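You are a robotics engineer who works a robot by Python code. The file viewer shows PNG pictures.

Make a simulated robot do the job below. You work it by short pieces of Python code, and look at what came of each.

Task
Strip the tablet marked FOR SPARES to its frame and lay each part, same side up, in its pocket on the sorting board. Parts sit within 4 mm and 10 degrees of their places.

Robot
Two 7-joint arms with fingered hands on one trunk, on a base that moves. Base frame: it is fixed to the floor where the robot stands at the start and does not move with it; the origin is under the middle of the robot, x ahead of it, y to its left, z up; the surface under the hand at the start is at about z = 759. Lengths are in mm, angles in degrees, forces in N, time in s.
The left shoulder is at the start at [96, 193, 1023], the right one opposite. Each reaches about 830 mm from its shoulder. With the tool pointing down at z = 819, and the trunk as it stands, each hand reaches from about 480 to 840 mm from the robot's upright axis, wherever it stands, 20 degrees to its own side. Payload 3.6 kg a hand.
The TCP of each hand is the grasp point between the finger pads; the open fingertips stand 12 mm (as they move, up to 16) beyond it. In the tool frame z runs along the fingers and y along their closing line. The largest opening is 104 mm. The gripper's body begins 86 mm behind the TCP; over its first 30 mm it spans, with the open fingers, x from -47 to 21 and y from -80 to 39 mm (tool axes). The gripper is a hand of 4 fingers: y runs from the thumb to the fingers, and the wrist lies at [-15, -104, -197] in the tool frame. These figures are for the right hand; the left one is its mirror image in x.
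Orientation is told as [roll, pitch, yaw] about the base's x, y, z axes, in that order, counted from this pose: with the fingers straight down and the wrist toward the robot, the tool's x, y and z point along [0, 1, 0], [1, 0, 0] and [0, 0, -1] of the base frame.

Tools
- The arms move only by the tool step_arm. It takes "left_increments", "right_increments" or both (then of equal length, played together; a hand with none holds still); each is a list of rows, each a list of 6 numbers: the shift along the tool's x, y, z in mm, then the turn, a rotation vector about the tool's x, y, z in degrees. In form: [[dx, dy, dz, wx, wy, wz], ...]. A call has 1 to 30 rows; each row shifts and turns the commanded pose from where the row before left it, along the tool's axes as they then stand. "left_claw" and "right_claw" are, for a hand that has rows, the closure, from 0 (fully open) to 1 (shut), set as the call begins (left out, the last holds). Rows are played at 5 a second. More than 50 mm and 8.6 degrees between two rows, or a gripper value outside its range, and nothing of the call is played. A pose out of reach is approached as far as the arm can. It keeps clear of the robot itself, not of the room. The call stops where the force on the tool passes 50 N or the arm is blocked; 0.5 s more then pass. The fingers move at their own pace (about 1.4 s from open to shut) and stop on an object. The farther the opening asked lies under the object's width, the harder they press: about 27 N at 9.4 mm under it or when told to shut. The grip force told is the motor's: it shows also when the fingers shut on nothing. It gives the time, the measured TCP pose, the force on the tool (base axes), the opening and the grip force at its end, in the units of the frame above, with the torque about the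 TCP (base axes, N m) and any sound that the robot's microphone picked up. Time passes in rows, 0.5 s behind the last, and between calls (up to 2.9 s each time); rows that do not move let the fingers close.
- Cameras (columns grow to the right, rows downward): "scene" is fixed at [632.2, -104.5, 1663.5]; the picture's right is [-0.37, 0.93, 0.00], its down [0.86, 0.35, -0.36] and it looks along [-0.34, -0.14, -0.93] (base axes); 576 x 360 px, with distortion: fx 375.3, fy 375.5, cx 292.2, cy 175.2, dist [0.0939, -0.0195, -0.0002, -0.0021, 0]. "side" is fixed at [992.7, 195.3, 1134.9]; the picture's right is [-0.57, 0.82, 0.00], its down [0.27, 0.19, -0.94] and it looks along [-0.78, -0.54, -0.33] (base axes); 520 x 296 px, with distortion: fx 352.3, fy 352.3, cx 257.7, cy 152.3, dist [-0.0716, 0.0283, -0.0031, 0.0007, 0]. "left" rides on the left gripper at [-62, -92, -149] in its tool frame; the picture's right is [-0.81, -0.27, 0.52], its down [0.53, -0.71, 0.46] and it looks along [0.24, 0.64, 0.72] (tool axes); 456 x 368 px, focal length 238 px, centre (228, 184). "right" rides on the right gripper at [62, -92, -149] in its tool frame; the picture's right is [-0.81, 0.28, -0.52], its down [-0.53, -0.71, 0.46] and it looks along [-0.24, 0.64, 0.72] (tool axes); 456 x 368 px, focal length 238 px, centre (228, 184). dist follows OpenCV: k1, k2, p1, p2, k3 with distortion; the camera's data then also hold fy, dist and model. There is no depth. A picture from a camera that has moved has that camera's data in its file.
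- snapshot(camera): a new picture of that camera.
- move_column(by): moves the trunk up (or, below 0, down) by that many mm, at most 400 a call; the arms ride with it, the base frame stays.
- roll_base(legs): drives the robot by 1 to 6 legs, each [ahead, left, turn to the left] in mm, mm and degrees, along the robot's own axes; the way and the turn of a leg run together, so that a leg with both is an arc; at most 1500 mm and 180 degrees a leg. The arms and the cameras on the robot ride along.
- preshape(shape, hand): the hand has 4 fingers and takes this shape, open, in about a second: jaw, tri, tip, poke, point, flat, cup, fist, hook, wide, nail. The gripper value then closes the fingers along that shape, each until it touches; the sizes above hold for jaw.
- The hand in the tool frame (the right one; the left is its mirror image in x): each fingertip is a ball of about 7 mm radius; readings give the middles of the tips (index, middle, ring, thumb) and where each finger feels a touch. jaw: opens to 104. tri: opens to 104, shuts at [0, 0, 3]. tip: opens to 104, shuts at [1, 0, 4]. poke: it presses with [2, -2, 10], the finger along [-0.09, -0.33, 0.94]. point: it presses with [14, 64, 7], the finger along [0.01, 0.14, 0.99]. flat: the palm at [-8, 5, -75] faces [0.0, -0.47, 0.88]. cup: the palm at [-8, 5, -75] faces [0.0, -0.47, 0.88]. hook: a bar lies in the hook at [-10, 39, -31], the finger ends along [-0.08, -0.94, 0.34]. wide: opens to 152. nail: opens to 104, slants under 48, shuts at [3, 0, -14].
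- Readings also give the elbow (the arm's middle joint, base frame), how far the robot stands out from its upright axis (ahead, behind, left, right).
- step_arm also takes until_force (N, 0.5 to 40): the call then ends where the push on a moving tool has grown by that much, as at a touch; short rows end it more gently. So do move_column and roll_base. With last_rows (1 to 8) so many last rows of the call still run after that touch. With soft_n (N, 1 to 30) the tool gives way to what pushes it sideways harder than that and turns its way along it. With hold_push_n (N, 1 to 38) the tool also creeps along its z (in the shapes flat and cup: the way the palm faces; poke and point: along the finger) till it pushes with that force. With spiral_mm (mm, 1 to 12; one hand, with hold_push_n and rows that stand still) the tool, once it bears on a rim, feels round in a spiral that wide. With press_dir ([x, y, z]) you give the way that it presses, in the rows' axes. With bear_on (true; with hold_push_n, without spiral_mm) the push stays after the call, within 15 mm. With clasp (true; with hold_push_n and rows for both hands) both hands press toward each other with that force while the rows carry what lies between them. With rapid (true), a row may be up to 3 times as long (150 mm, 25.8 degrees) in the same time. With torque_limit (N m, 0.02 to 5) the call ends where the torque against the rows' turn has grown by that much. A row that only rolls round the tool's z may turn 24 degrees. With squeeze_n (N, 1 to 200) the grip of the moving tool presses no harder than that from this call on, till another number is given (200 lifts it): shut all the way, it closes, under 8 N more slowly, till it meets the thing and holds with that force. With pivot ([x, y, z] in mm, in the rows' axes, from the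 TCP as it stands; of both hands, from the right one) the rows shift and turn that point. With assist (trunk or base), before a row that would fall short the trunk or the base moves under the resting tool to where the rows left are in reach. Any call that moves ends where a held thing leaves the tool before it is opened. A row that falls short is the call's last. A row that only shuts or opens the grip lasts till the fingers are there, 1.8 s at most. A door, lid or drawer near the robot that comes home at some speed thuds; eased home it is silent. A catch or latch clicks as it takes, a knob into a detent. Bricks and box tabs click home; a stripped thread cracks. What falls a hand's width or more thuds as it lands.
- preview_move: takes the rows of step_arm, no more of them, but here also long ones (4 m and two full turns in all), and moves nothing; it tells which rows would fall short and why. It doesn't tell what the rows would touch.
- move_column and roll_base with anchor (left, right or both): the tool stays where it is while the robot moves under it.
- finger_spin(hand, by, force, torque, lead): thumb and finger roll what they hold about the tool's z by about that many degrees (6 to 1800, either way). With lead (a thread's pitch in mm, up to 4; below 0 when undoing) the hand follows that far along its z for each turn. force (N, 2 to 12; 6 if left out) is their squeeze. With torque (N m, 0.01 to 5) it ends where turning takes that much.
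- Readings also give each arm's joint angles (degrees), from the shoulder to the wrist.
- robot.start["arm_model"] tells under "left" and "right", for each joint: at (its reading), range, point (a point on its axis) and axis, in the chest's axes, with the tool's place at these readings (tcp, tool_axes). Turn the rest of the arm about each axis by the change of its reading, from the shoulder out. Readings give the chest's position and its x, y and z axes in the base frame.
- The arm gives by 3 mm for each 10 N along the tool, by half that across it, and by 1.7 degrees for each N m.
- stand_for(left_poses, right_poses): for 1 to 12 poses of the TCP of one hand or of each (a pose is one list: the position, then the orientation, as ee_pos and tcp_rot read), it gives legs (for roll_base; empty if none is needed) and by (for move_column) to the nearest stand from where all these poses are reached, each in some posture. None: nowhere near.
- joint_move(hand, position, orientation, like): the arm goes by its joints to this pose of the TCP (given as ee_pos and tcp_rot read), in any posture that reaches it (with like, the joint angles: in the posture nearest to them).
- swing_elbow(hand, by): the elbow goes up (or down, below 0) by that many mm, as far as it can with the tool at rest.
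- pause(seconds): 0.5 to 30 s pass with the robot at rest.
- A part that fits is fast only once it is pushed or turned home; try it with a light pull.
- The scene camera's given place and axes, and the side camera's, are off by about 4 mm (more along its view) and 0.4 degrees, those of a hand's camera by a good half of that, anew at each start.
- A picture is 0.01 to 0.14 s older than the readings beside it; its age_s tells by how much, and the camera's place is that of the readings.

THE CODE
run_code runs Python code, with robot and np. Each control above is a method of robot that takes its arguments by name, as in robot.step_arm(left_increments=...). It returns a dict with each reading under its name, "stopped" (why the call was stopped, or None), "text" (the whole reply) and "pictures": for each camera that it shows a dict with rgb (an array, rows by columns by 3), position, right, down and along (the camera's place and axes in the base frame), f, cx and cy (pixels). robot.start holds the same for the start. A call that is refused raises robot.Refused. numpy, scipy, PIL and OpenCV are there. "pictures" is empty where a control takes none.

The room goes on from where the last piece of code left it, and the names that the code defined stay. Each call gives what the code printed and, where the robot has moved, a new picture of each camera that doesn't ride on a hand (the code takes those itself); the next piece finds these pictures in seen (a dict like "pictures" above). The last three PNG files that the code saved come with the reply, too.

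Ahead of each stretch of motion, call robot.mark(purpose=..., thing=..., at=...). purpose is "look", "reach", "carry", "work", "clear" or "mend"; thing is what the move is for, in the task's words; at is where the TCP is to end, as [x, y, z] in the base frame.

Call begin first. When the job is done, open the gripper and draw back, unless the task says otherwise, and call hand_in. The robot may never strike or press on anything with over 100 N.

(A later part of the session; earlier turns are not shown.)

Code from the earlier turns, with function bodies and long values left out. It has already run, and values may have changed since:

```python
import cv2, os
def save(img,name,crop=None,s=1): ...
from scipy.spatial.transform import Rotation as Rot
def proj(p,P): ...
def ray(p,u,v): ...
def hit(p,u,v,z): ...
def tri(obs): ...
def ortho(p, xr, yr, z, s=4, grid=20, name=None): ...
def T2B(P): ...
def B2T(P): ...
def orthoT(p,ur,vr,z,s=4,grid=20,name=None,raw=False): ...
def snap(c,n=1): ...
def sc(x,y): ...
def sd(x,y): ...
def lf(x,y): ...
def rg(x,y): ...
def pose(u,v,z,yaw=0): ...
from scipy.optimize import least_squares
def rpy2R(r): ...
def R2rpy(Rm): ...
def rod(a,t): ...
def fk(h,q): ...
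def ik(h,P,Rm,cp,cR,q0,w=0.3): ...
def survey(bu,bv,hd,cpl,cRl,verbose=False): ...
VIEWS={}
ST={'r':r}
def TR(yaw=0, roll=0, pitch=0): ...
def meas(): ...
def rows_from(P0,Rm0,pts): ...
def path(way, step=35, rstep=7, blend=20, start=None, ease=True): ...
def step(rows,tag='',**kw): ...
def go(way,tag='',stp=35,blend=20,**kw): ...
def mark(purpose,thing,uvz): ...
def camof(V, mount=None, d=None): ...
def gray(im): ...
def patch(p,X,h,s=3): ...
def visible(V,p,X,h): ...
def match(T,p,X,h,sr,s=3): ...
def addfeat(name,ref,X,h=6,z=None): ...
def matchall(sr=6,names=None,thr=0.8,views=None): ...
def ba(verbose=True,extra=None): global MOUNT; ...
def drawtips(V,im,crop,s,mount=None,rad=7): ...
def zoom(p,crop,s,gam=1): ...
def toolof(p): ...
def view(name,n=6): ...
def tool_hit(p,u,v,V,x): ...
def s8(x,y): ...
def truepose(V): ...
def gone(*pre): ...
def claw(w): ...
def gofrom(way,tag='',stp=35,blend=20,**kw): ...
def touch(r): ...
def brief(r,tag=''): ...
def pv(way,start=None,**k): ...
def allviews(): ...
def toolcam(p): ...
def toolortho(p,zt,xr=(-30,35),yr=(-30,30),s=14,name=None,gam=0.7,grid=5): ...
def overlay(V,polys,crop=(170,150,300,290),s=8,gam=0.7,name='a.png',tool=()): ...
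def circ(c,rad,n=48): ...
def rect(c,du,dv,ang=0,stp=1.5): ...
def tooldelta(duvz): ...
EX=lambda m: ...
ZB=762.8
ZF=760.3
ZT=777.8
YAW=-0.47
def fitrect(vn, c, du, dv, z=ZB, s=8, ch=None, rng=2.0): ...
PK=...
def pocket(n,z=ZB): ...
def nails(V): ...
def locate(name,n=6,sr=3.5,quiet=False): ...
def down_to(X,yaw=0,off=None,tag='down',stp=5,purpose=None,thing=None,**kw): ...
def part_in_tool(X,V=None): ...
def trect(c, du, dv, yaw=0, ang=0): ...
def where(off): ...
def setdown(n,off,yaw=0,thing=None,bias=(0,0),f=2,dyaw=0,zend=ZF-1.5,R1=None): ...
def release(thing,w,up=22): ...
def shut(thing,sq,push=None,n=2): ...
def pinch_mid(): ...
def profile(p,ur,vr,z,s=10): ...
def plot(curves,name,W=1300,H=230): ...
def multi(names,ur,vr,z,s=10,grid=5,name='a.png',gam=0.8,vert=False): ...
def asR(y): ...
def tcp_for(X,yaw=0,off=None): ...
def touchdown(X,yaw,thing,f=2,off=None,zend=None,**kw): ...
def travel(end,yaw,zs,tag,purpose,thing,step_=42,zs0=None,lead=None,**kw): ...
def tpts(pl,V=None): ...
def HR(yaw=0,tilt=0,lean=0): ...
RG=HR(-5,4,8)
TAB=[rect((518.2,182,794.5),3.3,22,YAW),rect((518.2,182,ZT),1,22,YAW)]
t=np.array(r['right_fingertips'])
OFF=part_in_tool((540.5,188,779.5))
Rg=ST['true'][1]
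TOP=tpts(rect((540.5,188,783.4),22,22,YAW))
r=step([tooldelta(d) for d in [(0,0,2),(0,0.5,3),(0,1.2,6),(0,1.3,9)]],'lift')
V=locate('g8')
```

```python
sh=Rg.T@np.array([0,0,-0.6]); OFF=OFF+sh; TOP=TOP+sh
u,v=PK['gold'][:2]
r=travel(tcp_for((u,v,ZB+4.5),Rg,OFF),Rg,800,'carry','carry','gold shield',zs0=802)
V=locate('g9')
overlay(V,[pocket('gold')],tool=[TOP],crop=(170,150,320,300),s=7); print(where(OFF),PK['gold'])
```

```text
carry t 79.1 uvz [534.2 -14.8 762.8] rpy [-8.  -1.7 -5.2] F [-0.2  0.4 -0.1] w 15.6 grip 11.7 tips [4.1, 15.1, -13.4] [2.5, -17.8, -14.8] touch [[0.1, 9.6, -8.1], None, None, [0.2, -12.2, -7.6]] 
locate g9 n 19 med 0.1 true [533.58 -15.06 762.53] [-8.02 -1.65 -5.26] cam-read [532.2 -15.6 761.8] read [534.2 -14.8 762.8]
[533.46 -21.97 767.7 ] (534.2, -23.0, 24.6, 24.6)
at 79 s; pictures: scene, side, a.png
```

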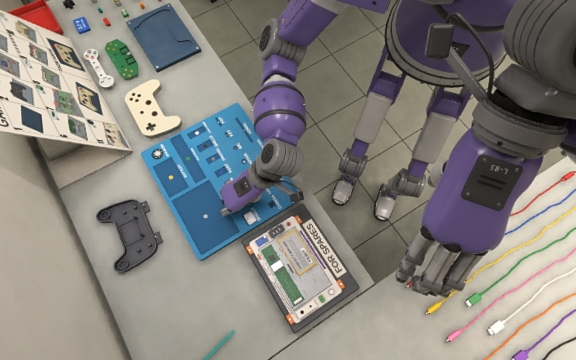

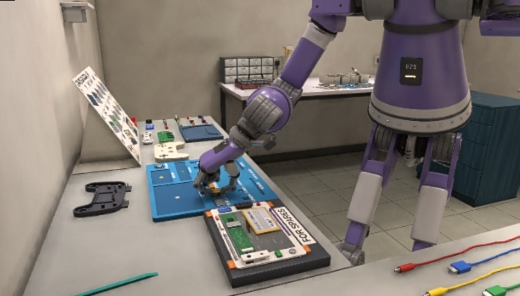

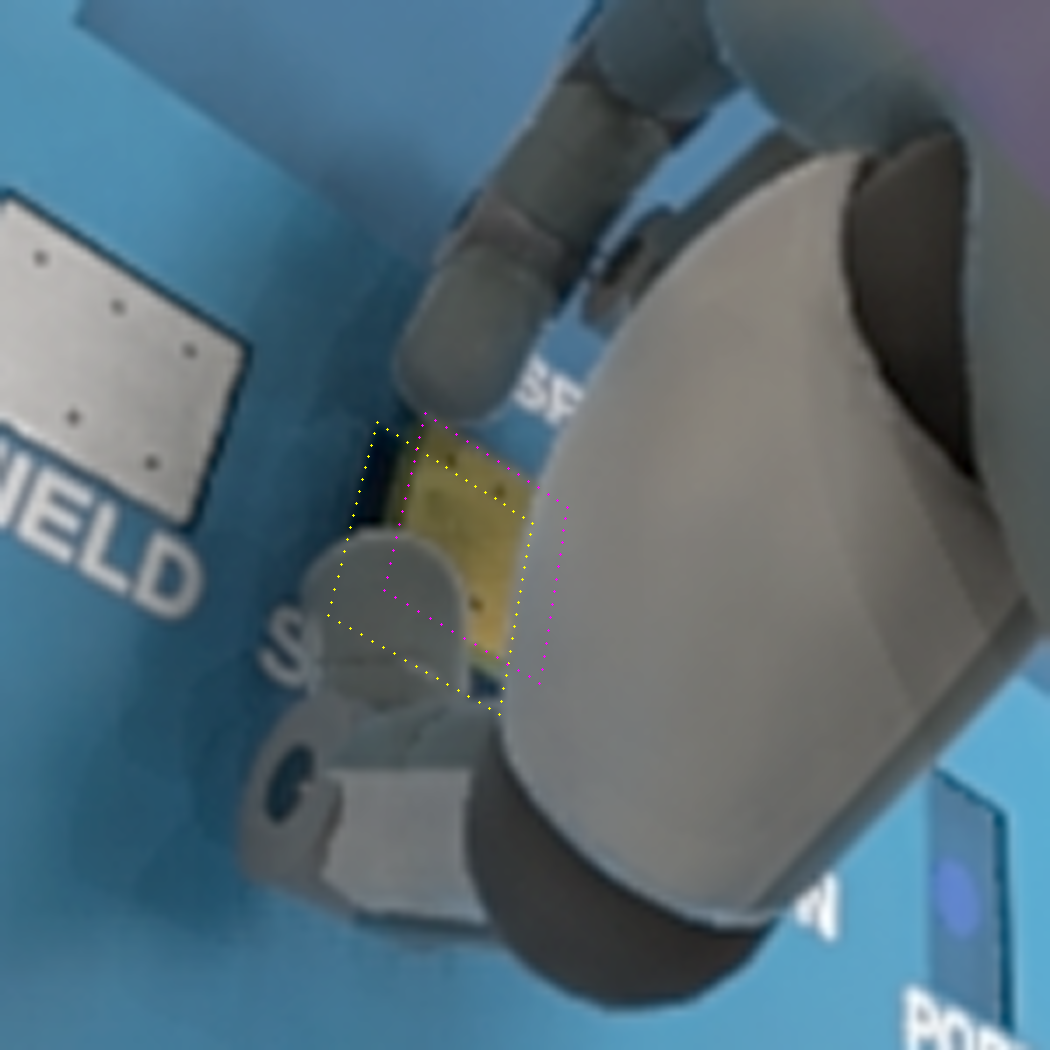

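```python
def setdown(n,off,R1,thing=None,bias=(0,0),f=2,zend=ZF-1.5,damp=True):
    u,v=PK[n][:2]; P0,Rm0=ST['true']; R1=asR(R1); off=np.asarray(off,float)
    c=B2T(P0+Rm0@off); err=np.array([u+bias[0],v+bias[1]])-c[:2]
    cor=err-np.clip(0.4*err,-0.55,0.55) if damp else err
    zs=list(np.arange(c[2]-0.6,zend,-1.2))
    pts=[(T2B([*(c[:2]+cor),z])-R1@off,R1) for z in zs]
    mark('carry',thing or n,B2T(T2B([u,v,ZF])-R1@off))
    return step(rows_from(P0,Rm0,pts),'set',until_force=f)
r=setdown('gold',OFF,Rg,'gold shield')
V=locate('g10'); V['skip']=True; print(where(OFF),PK['gold'])
if touch(r): print([where(t) for t in touch(r) if t])
overlay(V,[pocket('gold')],tool=[TOP],crop=(170,150,320,300),s=7)
```

```text
set t 81.1 uvz [536.5 -16.  756.4] rpy [-8.1 -1.7 -5.2] F [-0.1 -0.9 -0.5] w 15.7 grip 11.4 tips [4.1, 15.1, -13.4] [2.5, -17.8, -14.8] touch [[0.3, 9.8, -8.6], None, None, [-0.1, -12.8, -7.0]] STOP stopped in row 7 (right hand): the force on the tool changed by as much as was asked; the commanded pose now l
locate g10 n 18 med 0.14 true [535.36 -16.2  756.07] [-8.05 -1.65 -5.28] cam-read [536.3 -16.4 756.2] read [536.5 -16.  756.4]
[535.24 -23.1  761.24] (534.2, -23.0, 24.6, 24.6)
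[array([545.01, -15.58, 764.82]), array([522.5 , -14.12, 762.64])]
at 81 s; pictures: scene, side, a.png
```

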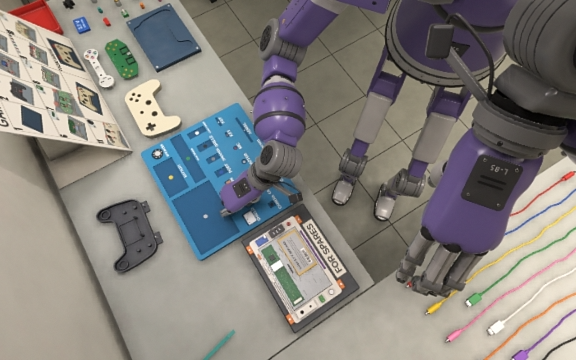

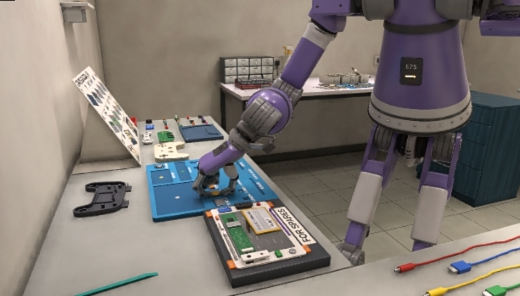

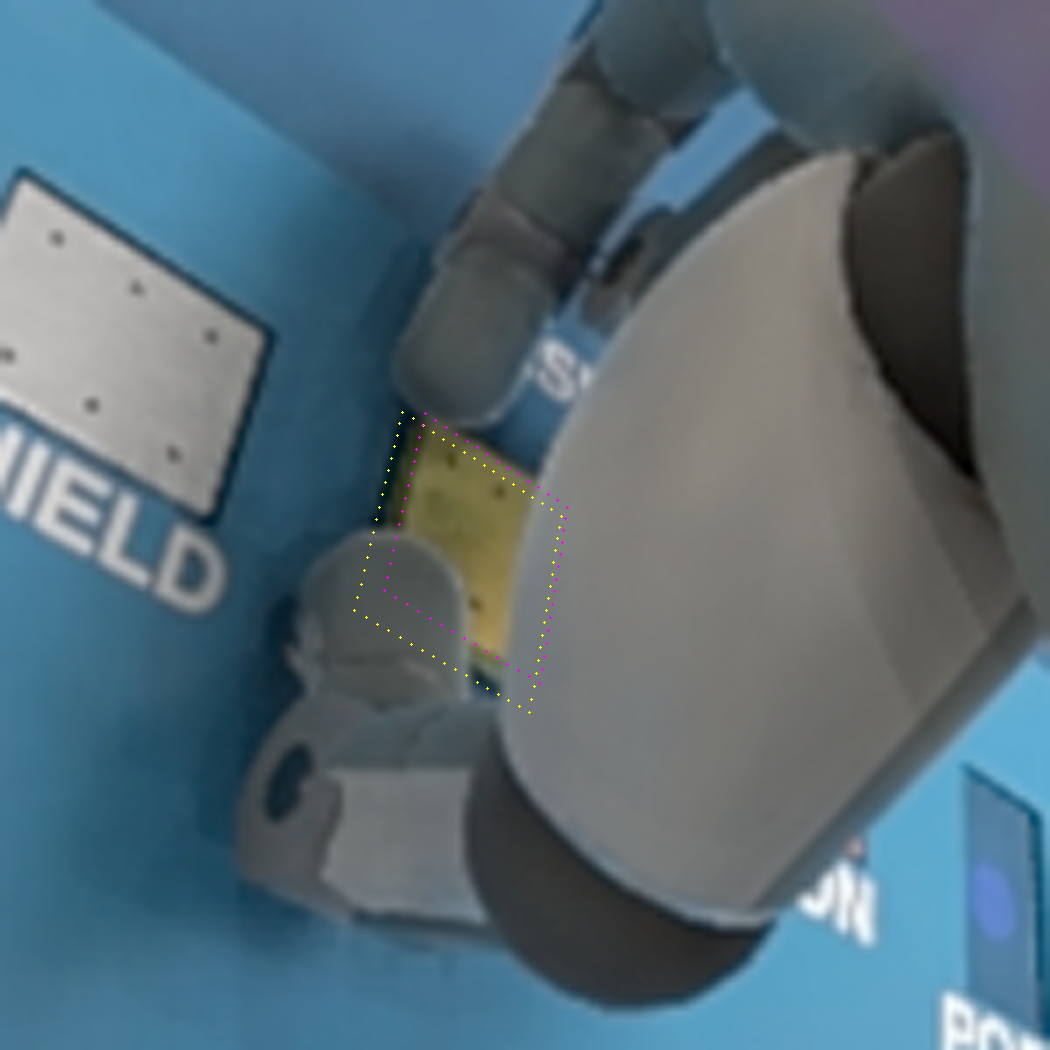

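```python
gone('d_sh2')
def release(thing,w,up=22):
    mark('clear',thing,B2T(ST['true'][0])+[0,0,up+1.5])
    rows=[tooldelta((0,0,z)) for z in (0.6,0.9,up*0.3,up*0.7)]
    r=step(rows,'release',right_claw=claw(w))
    P,Rm=ST['true']; ST['true']=(P+Rm@np.sum(np.array(rows)[:,:3],0),Rm); return r
release('gold shield',23)
V=locate('g11')
overlay(V,[pocket('gold'),rect((*PK['gold'][:2],ZF+3.9),22,22,YAW)],name='b.png')
RG=HR(90,2)
r=travel(tcp_for((539,159.5,791),RG),RG,803,'to board','reach','main board',right_claw=claw(18))
V=locate('m1')
MB=[rect((540.05,181.9,779.5),28,144.2,YAW,3),rect((540,159.5,784.5),26,16.4,YAW)]
overlay(V,MB,tool=nails(V),crop=(130,140,300,368),s=5)
multi(['m1'],(510,575),(100,265),779.5,9,5,'c.png')
```

```text
release t 83.0 uvz [535.  -15.5 779.3] rpy [-8.1 -1.8 -5.3] F [-0.3 -0.6  0.6] w 22.6 grip 0.0 tips [2.5, 19.1, -13.0] [1.9, -18.6, -14.8] touch None 
locate g11 n 25 med 0.1 true [534.64 -16.58 779.79] [-8.06 -1.74 -5.29] cam-read [534.3 -16.3 780.2] read [535.  -15.5 779.3]
to board t 86.7 uvz [542.7 159.8 784.4] rpy [-0.3 -1.8 89.7] F [0.1 0.2 0. ] w 16.8 grip 0.0 tips [3.2, 16.4, -12.3] [2.2, -16.4, -14.8] touch None 
locate m1 n 17 med 0.25 true [542.33 160.26 784.03] [-0.24 -1.82 89.66] cam-read [542.4 160.5 784.1] read [542.7 159.8 784.4]
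at 87 s; pictures: scene, side, b.png, a.png, c.png
```

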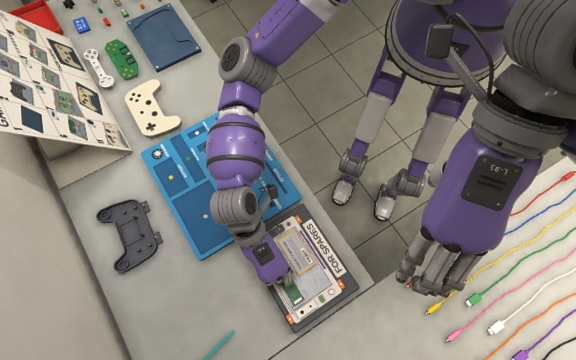

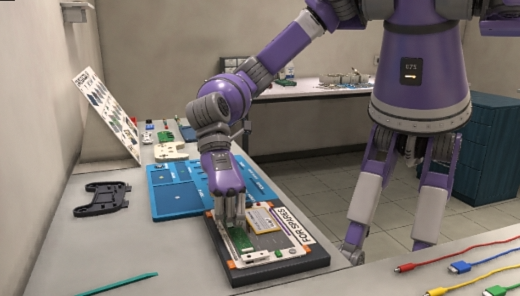

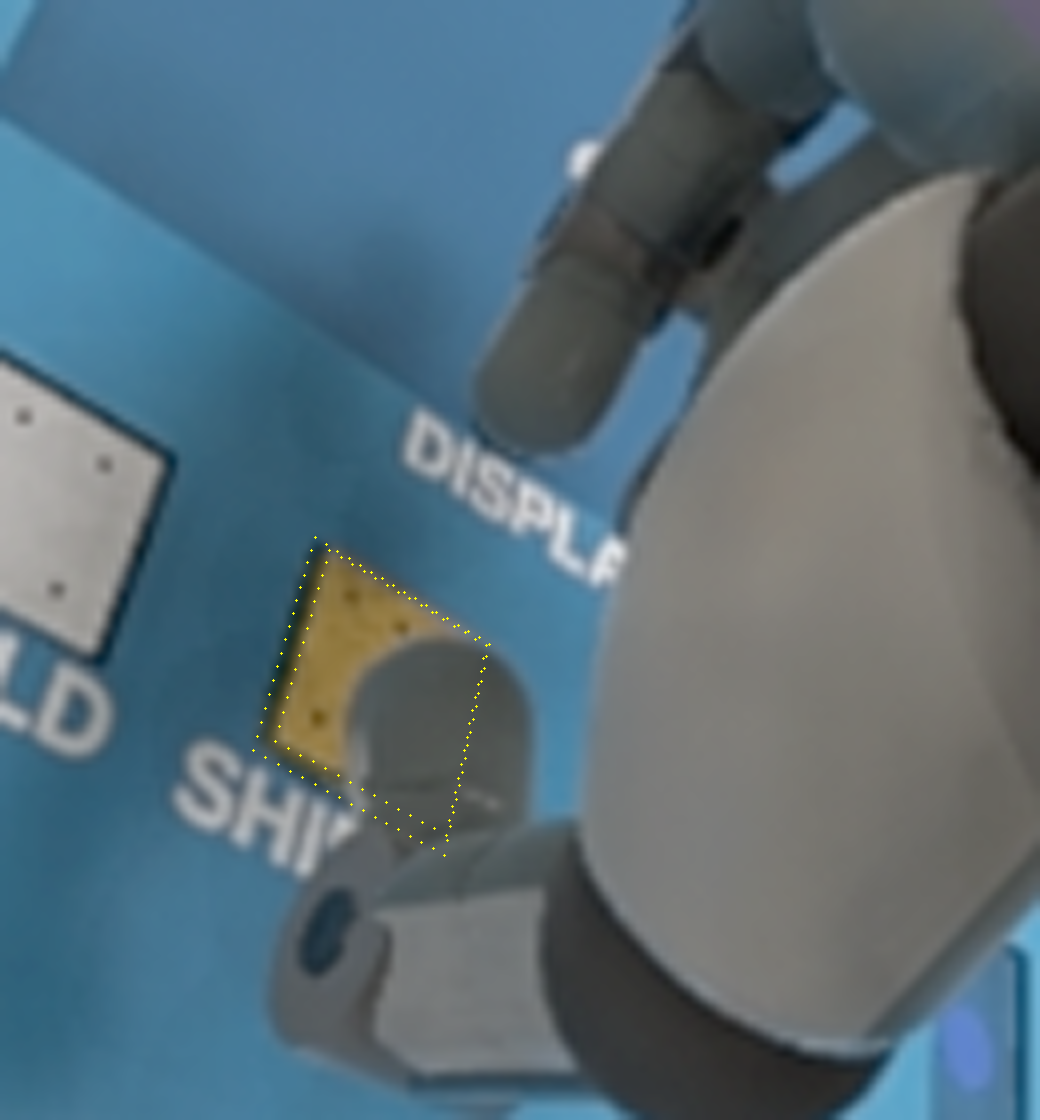

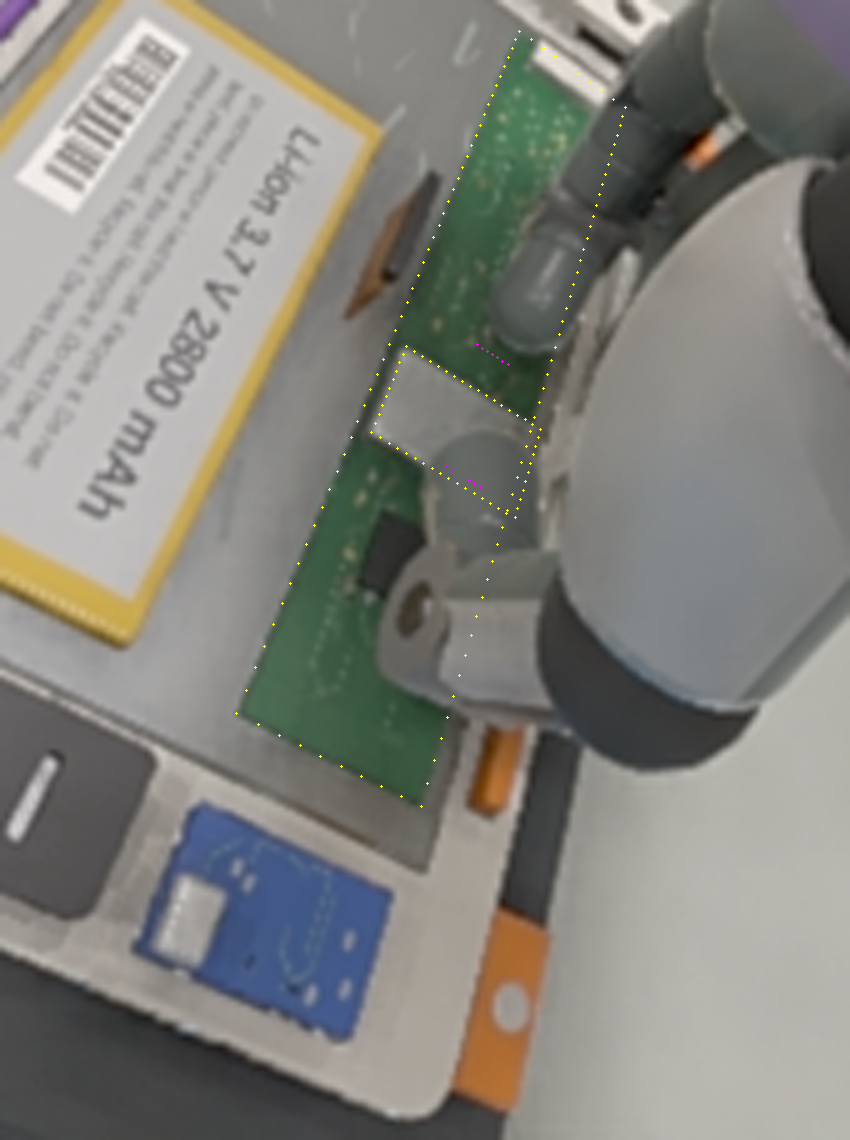

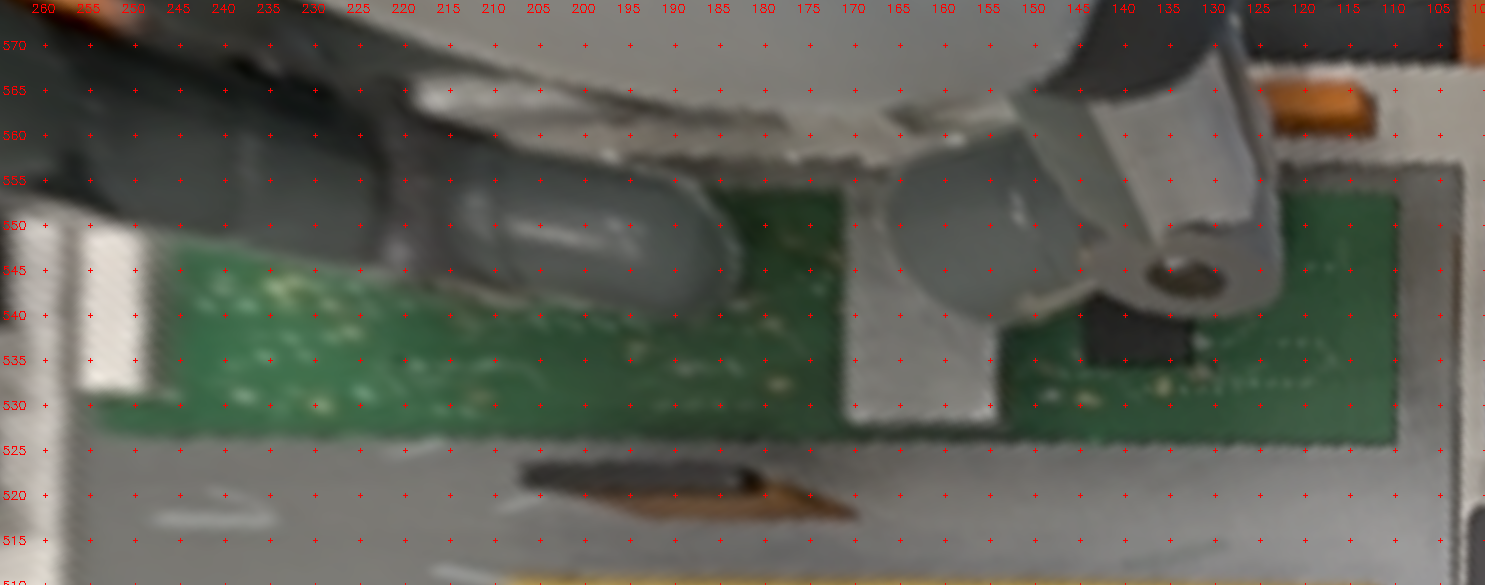

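```python
r=touchdown((538,159.5,780),RG,'main board',zend=778.5)
V=locate('m2'); V['skip']=True; print(where(pinch_mid()))
if touch(r): print([where(t) for t in touch(r) if t])
if where(pinch_mid())[2]<782.3:
    r=shut('main board',14,n=4)
    V=locate('m3'); V['skip']=True
    if touch(r): print([where(t) for t in touch(r) if t])
overlay(V,MB,tool=nails(V),crop=(130,140,300,368),s=5)
```

```text
touch t 88.7 uvz [539.4 159.7 773.8] rpy [ 0.1 -2.  89.7] F [-0.6  0.3  0.3] w 17.3 grip 0.0 tips [3.2, 16.4, -12.3] [2.2, -16.4, -14.8] touch [None, None, None, [2.6, -17.1, -5.9]] STOP stopped in row 7 (right hand): the force on the tool changed by as much as was asked; the commanded pose now l
locate m2 n 17 med 0.26 true [539.76 159.93 774.24] [ 0.11 -2.08 89.6 ] cam-read [538.4 158.7 773.5] read [539.4 159.7 773.8]
[537.07 159.69 781.24]
[array([537.05, 142.65, 779.52])]
shut t 90.5 uvz [539.5 160.1 773.9] rpy [ 0.2 -2.  89.7] F [0.5 1.4 0.4] w 10.6 grip 13.9 tips [2.8, 13.9, -12.6] [3.2, -13.3, -15.2] touch [[-1.1, 8.3, -7.8], None, None, [-0.9, -8.4, -7.9]] 
    {'left_mean force': [0.04, 0.13, -0.31], 'right_mean force': [0.93, 0.43, 0.99]}
locate m3 n 18 med 0.17 true [539.89 160.27 774.21] [ 0.15 -2.09 89.58] cam-read [538.6 159.  773.7] read [539.5 160.1 773.9]
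[array([541.07, 168.28, 782.3 ]), array([540.75, 151.59, 781.8 ])]
at 91 s; pictures: scene, side, a.png
```

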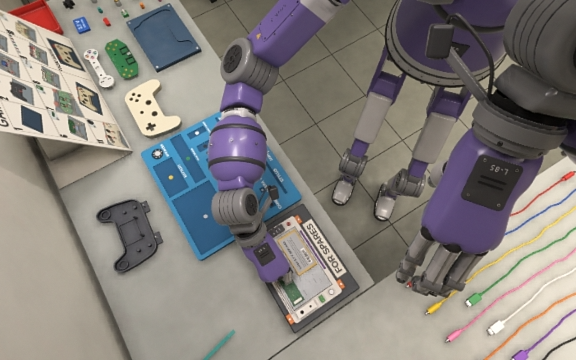

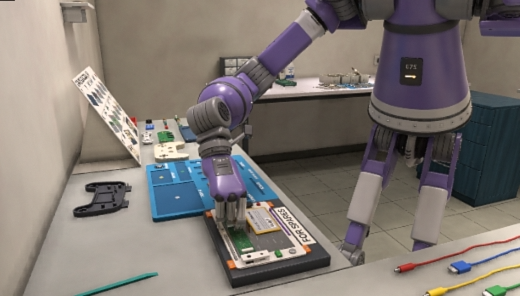

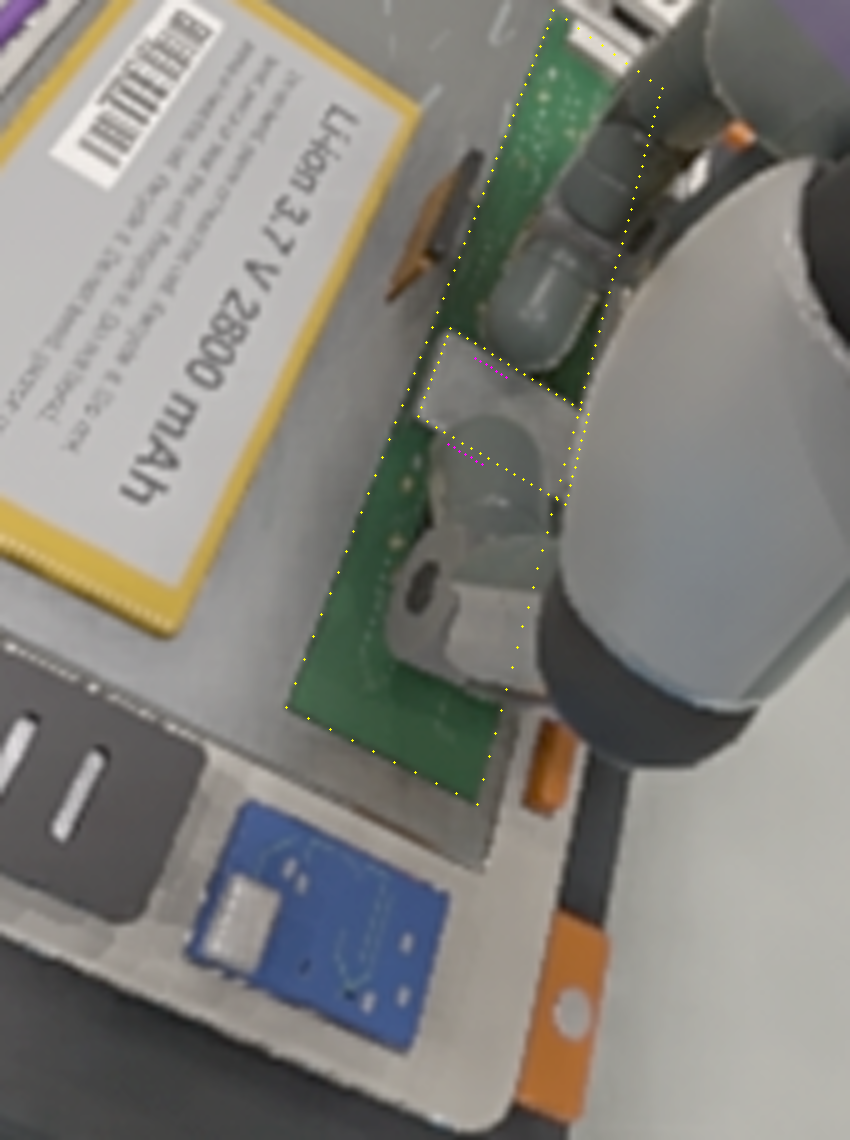

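```python
OFF=part_in_tool((540.05,181.9,ZT)); Rg=ST['true'][1]; TOPS=[tpts(q) for q in MB]; print(OFF)
gone('mb1','conn','chip')
def lift(thing,zs=(2,3,6,9),**kw):
    mark('carry',thing,B2T(ST['true'][0])+[0,0,sum(zs)])
    return step([tooldelta((0,0,z)) for z in zs],'lift',**kw)
r=lift('main board',(2,3,5,8,6))
V=locate('m4')
overlay(V,[],tool=TOPS,crop=(150,125,300,320),s=6)
save(snap('side',4)['rgb'],'c.png',(195,170,295,270),10)
```

```text
[ 8.62480549e-03  2.17421021e+01 -2.80084826e+00]
lift t 91.8 uvz [541.  159.1 797.3] rpy [ 0.1 -2.1 89.6] F [-0.2 -0.  -0.4] w 10.1 grip 13.8 tips [2.8, 12.1, -12.6] [3.2, -13.3, -15.2] touch [[-1.0, 7.5, -7.0], None, None, [0.1, -8.5, -7.8]] 
    {'heard': 'pop'}
locate m4 n 18 med 0.18 true [541.08 159.57 797.76] [ 0.13 -2.14 89.61] cam-read [542.1 159.4 797.4] read [541.  159.1 797.3]
at 92 s; pictures: scene, side, a.png, c.png
```

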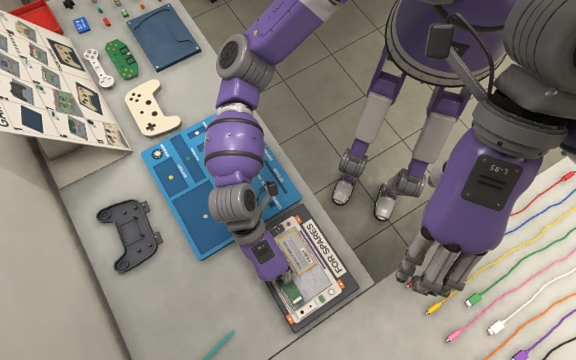

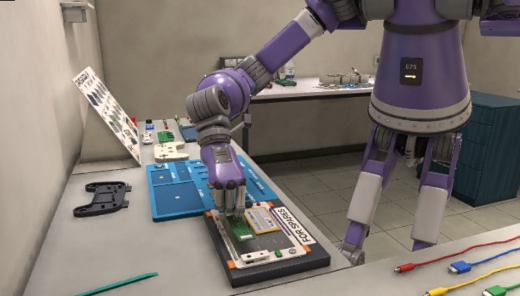

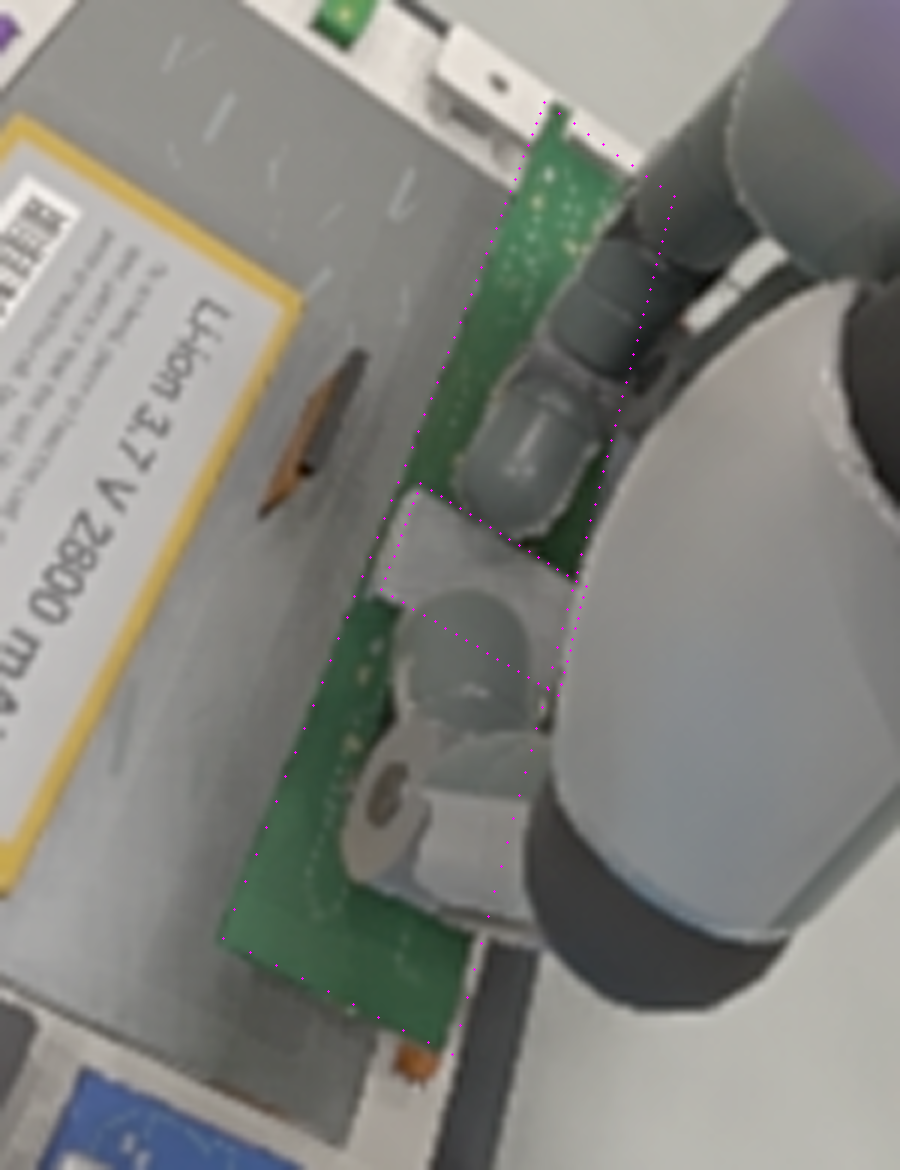

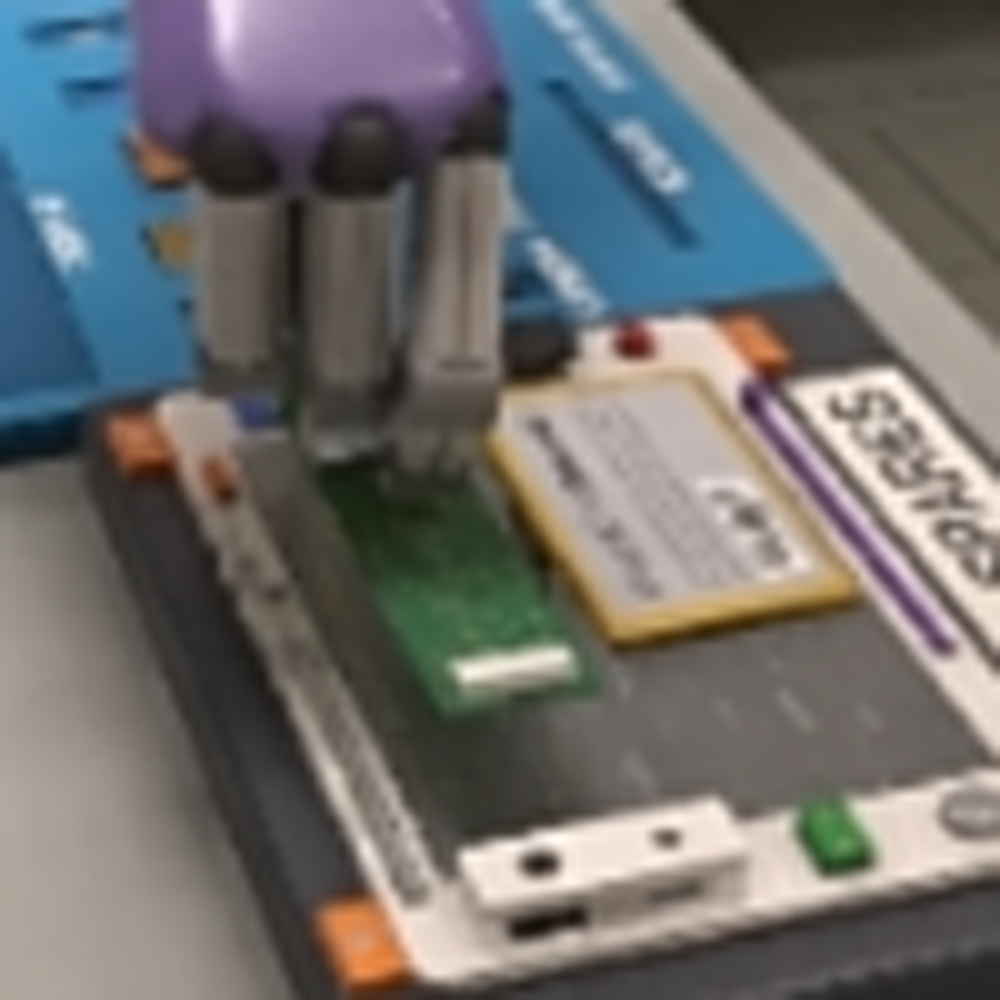

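```python
u,v=PK['mb'][:2]
r=travel(tcp_for((u,v,ZB+6),Rg,OFF),Rg,790,'carry','carry','main board',zs0=803,step_=36)
V=locate('m5')
overlay(V,[pocket('mb')],tool=TOPS,crop=(150,125,300,320),s=6); print(where(OFF),PK['mb'])
multi(['m5'],(560,615),(-285,-115),where(OFF)[2]+1.7,8.5,5,'c.png')
```

```text
carry t 95.1 uvz [ 584.8 -222.   763.6] rpy [ 0.2 -2.2 89.7] F [ 1.  -0.2  0.3] w 10.0 grip 13.3 tips [2.8, 12.1, -12.6] [3.2, -13.3, -15.2] touch [[-0.8, 6.9, -6.6], None, None, [-1.0, -8.2, -6.4]] 
locate m5 n 30 med 0.11 true [ 583.47 -222.94  765.44] [ 0.14 -2.14 89.64] cam-read [ 583.2 -222.1  766.3] read [ 584.8 -222.   763.6]
[ 583.6  -201.32  769.05] (586.7, -201.2, 30.6, 146.6)
at 95 s; pictures: scene, side, a.png, c.png
```

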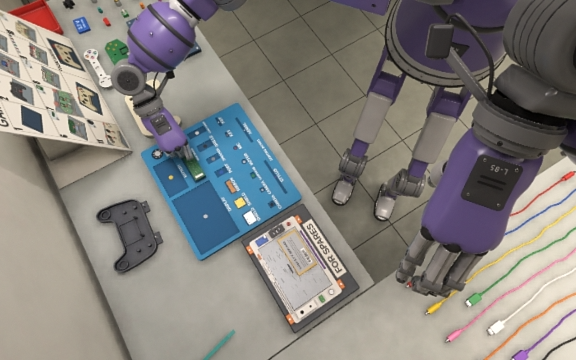

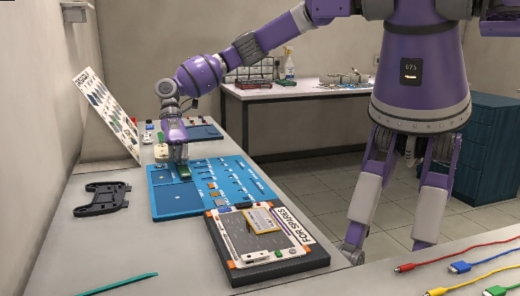

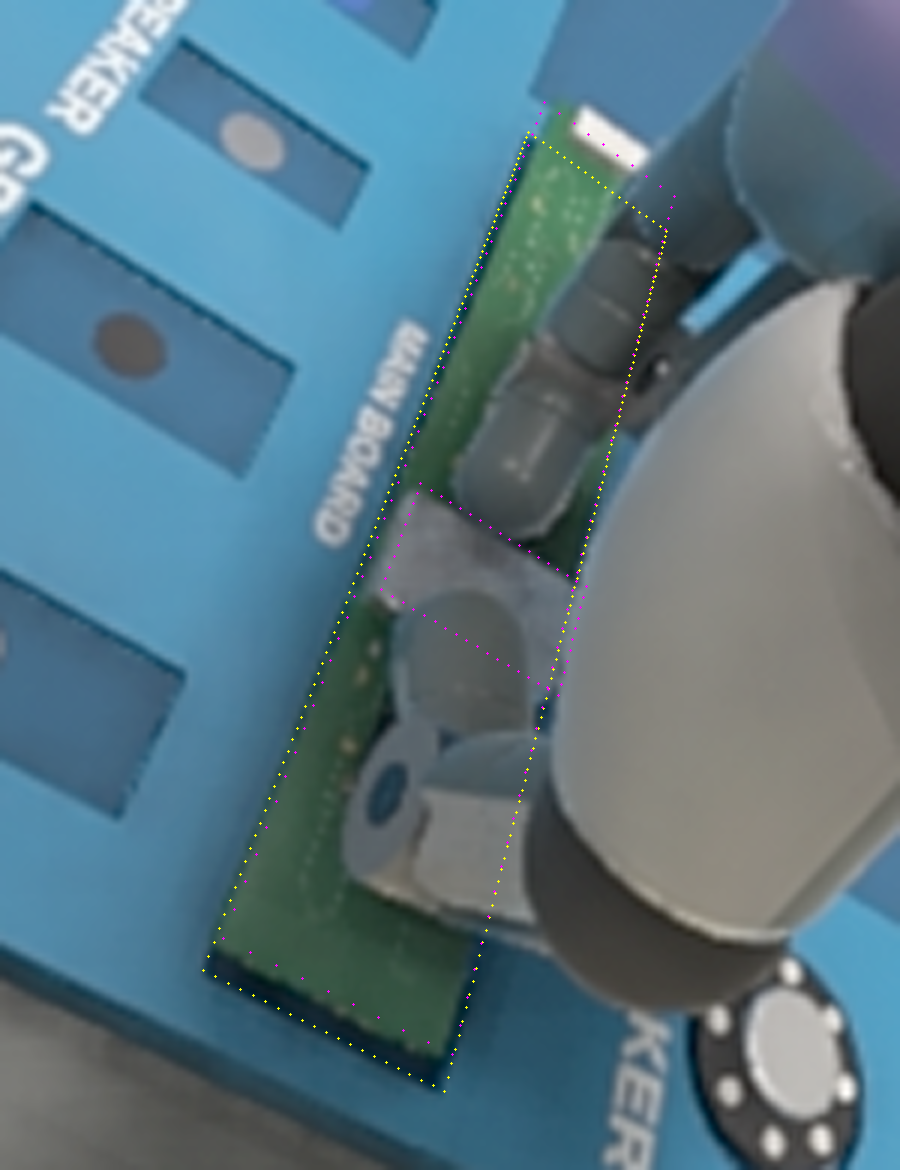

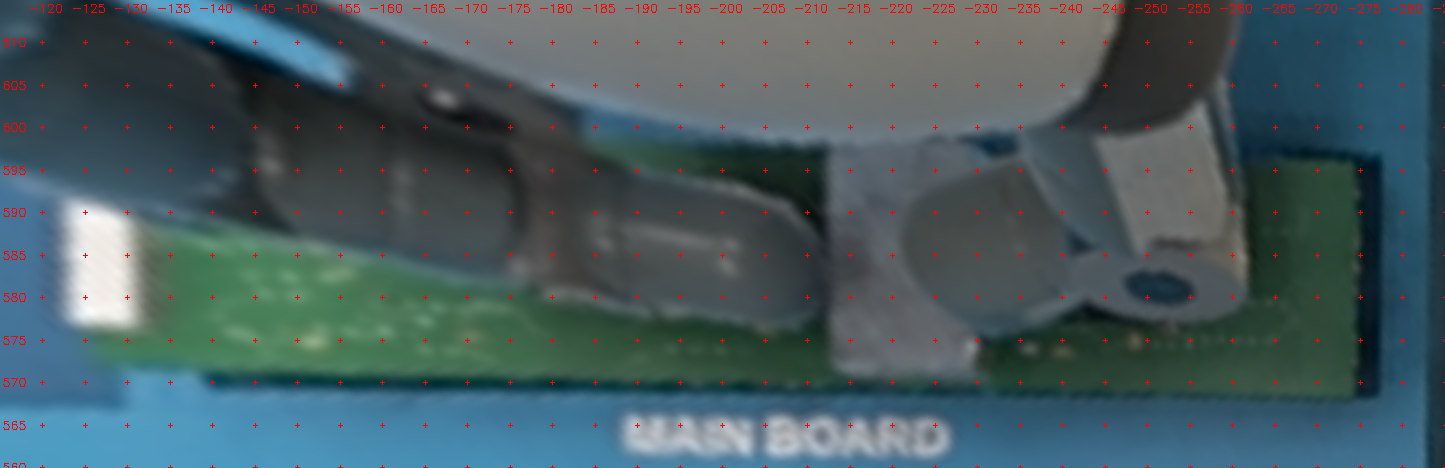

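```python
def track(V0,V1,pts,h=5,sr=6,up=4):
    # pts: bench-frame points on the part as it lay in V0; returns tool-frame points and their pixels in V1
    P,Rm=truepose(V0); out=[]
    g0=cv2.resize(gray(V0['p']['rgb']),None,fx=up,fy=up,interpolation=cv2.INTER_CUBIC); g1=cv2.resize(gray(V1['p']['rgb']),None,fx=up,fy=up,interpolation=cv2.INTER_CUBIC)
    for X in pts:
        hh=X[3] if len(X)>3 else h; X=np.array(X[:3],float)
        uv=proj(camof(V0),T2B(X)); c=(uv+.5)*up-.5; n=int(hh*up)*2+1
        T=cv2.getRectSubPix(g0,(n,n),tuple(map(float,c))); I=cv2.getRectSubPix(g1,(n+2*sr*up,n+2*sr*up),tuple(map(float,c)))
        m=cv2.matchTemplate(I,T,cv2.TM_CCOEFF_NORMED); i,j=np.unravel_index(m.argmax(),m.shape)
        if i in(0,m.shape[0]-1) or j in(0,m.shape[1]-1): continue
        di=0.5*(m[i-1,j]-m[i+1,j])/(m[i-1,j]-2*m[i,j]+m[i+1,j]); dj=0.5*(m[i,j-1]-m[i,j+1])/(m[i,j-1]-2*m[i,j]+m[i,j+1])
        d=np.array([j+dj,i+di])/up-sr; out.append(((T2B(X)-P)@Rm,uv+d,m[i,j],d))
    return out
def fitpose(V,obs,centre=(1,0,-7.5),sg=(1,1,1,4,4,4),px=0.25,edges=()):
    q=toolcam(V['p']); c=np.array(centre,float)
    def tf(x,X): return (np.asarray(X)-c)@Rot.from_rotvec(np.radians(x[3:])).as_matrix().T+c+x[:3]
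    def f(x):
        res=[x/np.array(sg)]
        if obs: res.append(((proj(q,tf(x,[o[0] for o in obs]))-np.array([o[1] for o in obs]))/px).ravel())
        for X,uv,nn in edges: res.append([(proj(q,tf(x,X))-uv)@nn/(px*2)])
        e=np.concatenate(res); e[6:]=np.sign(e[6:])*np.sqrt(2*(np.sqrt(1+e[6:]**2)-1)); return e
    s=least_squares(f,np.zeros(6)); sd=np.sqrt(np.diag(np.linalg.inv(s.jac.T@s.jac)))
    print('in-hand shift',np.round(s.x[:3],2),'rot',np.round(s.x[3:],2),'sd',np.round(sd,2),'res',np.round(np.sqrt(np.mean(s.fun[6:]**2))*px,2))
    return (lambda X:tf(s.x,X)),Rot.from_rotvec(np.radians(s.x[3:])).as_matrix()
def edgepts(V,X0,X1,n,chan,sign,rng=4,tf=None):
    # edge points of the part (tool frame); chan: colour weights; sign: +1 if the channel rises to the left of X0->X1 in the picture
    q=toolcam(V['p']); im=V['p']['rgb'].astype(np.float32); im=(im/(im.sum(2,keepdims=True)+30))@np.array(chan,np.float32); out=[]
    tf=tf or (lambda X:X)
    a,b=proj(q,tf(X0)),proj(q,tf(X1)); t=(b-a)/np.linalg.norm(b-a); nn=np.array([t[1],-t[0]])
    for f in np.linspace(0,1,n):
        X=np.array(X0)+(np.array(X1)-X0)*f; uv=proj(q,tf(X)); ss=np.arange(-rng,rng+.01,.1)
        g=(uv+ss[:,None,None]*nn+np.arange(-1.5,1.6,.5)[None,:,None]*t).astype(np.float32)
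        pr=cv2.remap(im,g[...,0],g[...,1],cv2.INTER_CUBIC).mean(1); gr=np.abs(np.gradient(cv2.GaussianBlur(pr[:,None],(0,0),4)[:,0])); i=gr[3:-3].argmax()+3
        out.append((X,uv+ss[i]*nn,nn))
    return out
V0=VIEWS['m3']; V1=VIEWS['m5']
pts=[(529.8,229.5,779.5,3),(530.5,238,779.5,3),(535,232,779.5,4),(531,211.5,779.5,2.5),(530.7,144.5,779.5,2.5),(532.3,135.8,779.5,2.5),(532.5,122,779.5,3.5),(530.5,244.5,783.4,3),(545,117,779.5,3)]
ob=track(V0,V1,pts); print([(round(o[2],2),np.round(o[3],1).tolist()) for o in ob]); ob=[o for o in ob if o[2]>0.75]
def mbp(du,dv): t=np.radians(YAW); return tpts(np.array([540.05+du*np.cos(t)-dv*np.sin(t),181.9+du*np.sin(t)+dv*np.cos(t),779.5]),V0)
G=(0,1,-1)
ed=edgepts(V1,mbp(-14,-68),mbp(-14,-38),5,G,1)+edgepts(V1,mbp(-14,0),mbp(-14,68),8,G,1)+edgepts(V1,mbp(-11,-72.1),mbp(11,-72.1),5,G,1)+edgepts(V1,mbp(14,-69),mbp(14,-60),3,G,1)
tf,dR=fitpose(V1,ob,edges=ed)
tf2,dR2=fitpose(V1,ob)
overlay(V1,[pocket('mb')],tool=[tf(q) for q in TOPS],crop=(150,125,300,320),s=6)
for c in [(-14,-72.1),(14,-72.1),(14,72.1),(-14,72.1),(0,0)]: print(c,where(tf(mbp(*c))),where(tf2(mbp(*c))))
```

```text
[(np.float32(0.76), [1.0, -0.0]), (np.float32(0.86), [1.7, -0.8]), (np.float32(0.66), [1.7, -1.8]), (np.float32(0.88), [0.9, 0.0]), (np.float32(0.95), [-1.2, 0.8]), (np.float32(0.93), [-1.1, 0.8]), (np.float32(0.67), [-2.0, 1.3]), (np.float32(0.99), [1.8, -0.8]), (np.float32(0.82), [-1.2, -1.6])]
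in-hand shift [ 0.39 -1.08 -0.58] rot [-1.59 -2.05  0.37] sd [0.22 0.33 0.58 0.33 1.26 0.14] res 0.29
in-hand shift [-0.18  0.32  0.98] rot [-2.33 -6.13  0.24] sd [0.3  0.46 0.76 0.38 2.11 0.15] res 0.28
(-14, -72.1) [ 568.42 -274.22  769.36] [ 569.28 -272.69  766.27]
(14, -72.1) [ 596.4  -274.66  770.36] [ 597.11 -273.19  769.25]
(14, 72.1) [ 598.48 -130.53  774.51] [ 599.01 -129.13  775.32]
(-14, 72.1) [ 570.5  -130.1   773.51] [ 571.17 -128.63  772.34]
(0, 0) [ 583.45 -202.38  771.94] [ 584.14 -200.91  770.8 ]
at 95 s; pictures: a.png
```

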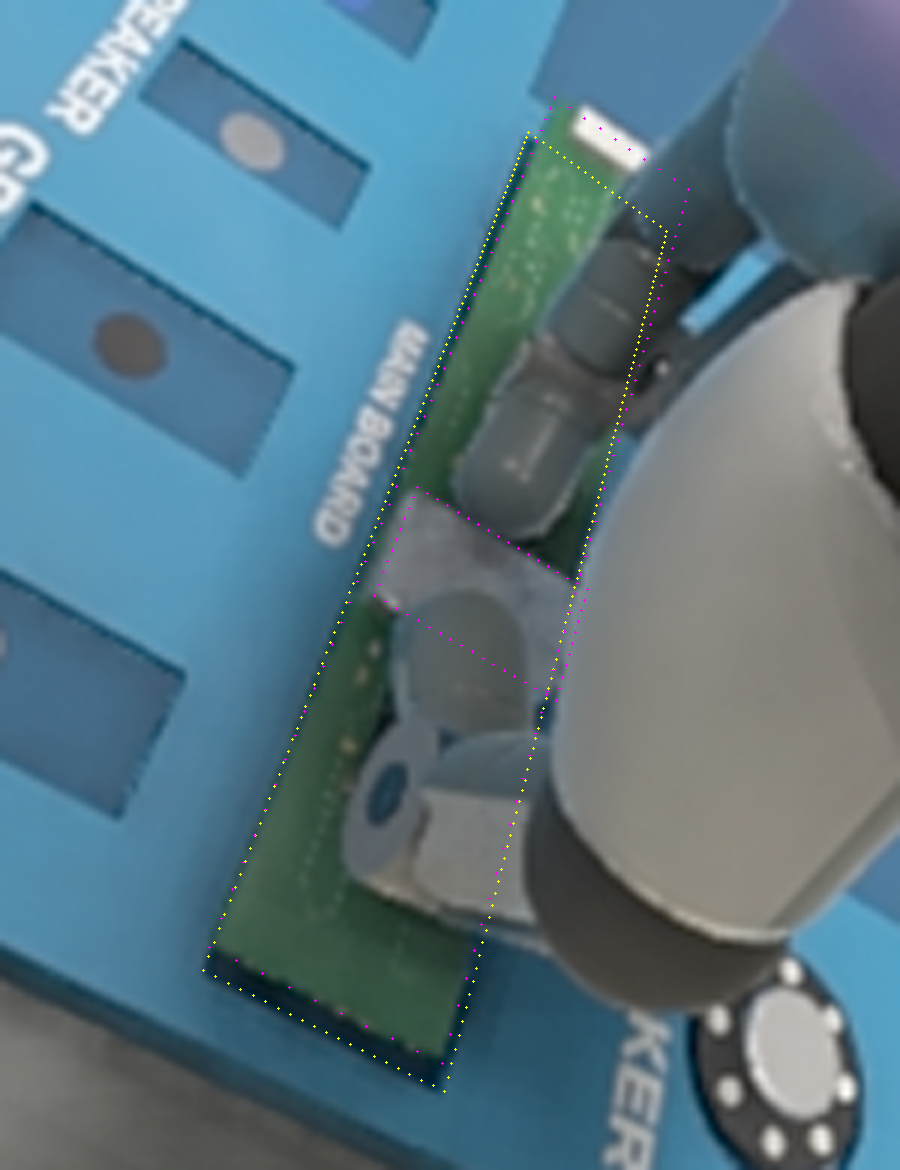

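```python
OFF2=tf(OFF)+[0,0.2,0.5]; R1=Rg@dR.T; TOPS2=[tf(q) for q in TOPS]
r=setdown('mb',OFF2,R1,'main board')
V=locate('m6'); V['skip']=True; print(where(OFF2),PK['mb'])
for c in [(-14,-72.1),(14,-72.1),(14,72.1),(-14,72.1)]: print(c,where(tf(mbp(*c))))
overlay(V,[pocket('mb')],tool=TOPS2,crop=(150,125,300,320),s=6)
multi(['m6'],(560,615),(-285,-115),762.3,8.5,5,'c.png')
```

```text
set t 97.6 uvz [ 586.1 -222.1  756.5] rpy [ 1.8 -0.3 89.6] F [ 0.3  0.1 -0.2] w 10.1 grip 13.9 tips [2.8, 12.1, -12.6] [3.2, -13.3, -15.2] touch [[-0.6, 7.3, -7.0], None, None, [-1.4, -10.1, -6.9]] STOP stopped in row 9 (right hand): the force on the tool changed by as much as was asked; the commanded pose now l
locate m6 n 33 med 0.12 true [ 586.1  -222.76  756.67] [ 1.82 -0.17 89.56] cam-read [ 585.5 -222.2  756.6] read [ 586.1 -222.1  756.5]
[ 586.27 -201.79  760.26] (586.7, -201.2, 30.6, 146.6)
(-14, -72.1) [ 571.15 -273.86  762.79]
(14, -72.1) [ 599.15 -274.29  762.97]
(14, 72.1) [ 601.39 -130.11  762.13]
(-14, 72.1) [ 573.39 -129.68  761.95]
at 98 s; pictures: scene, side, a.png, c.png
```

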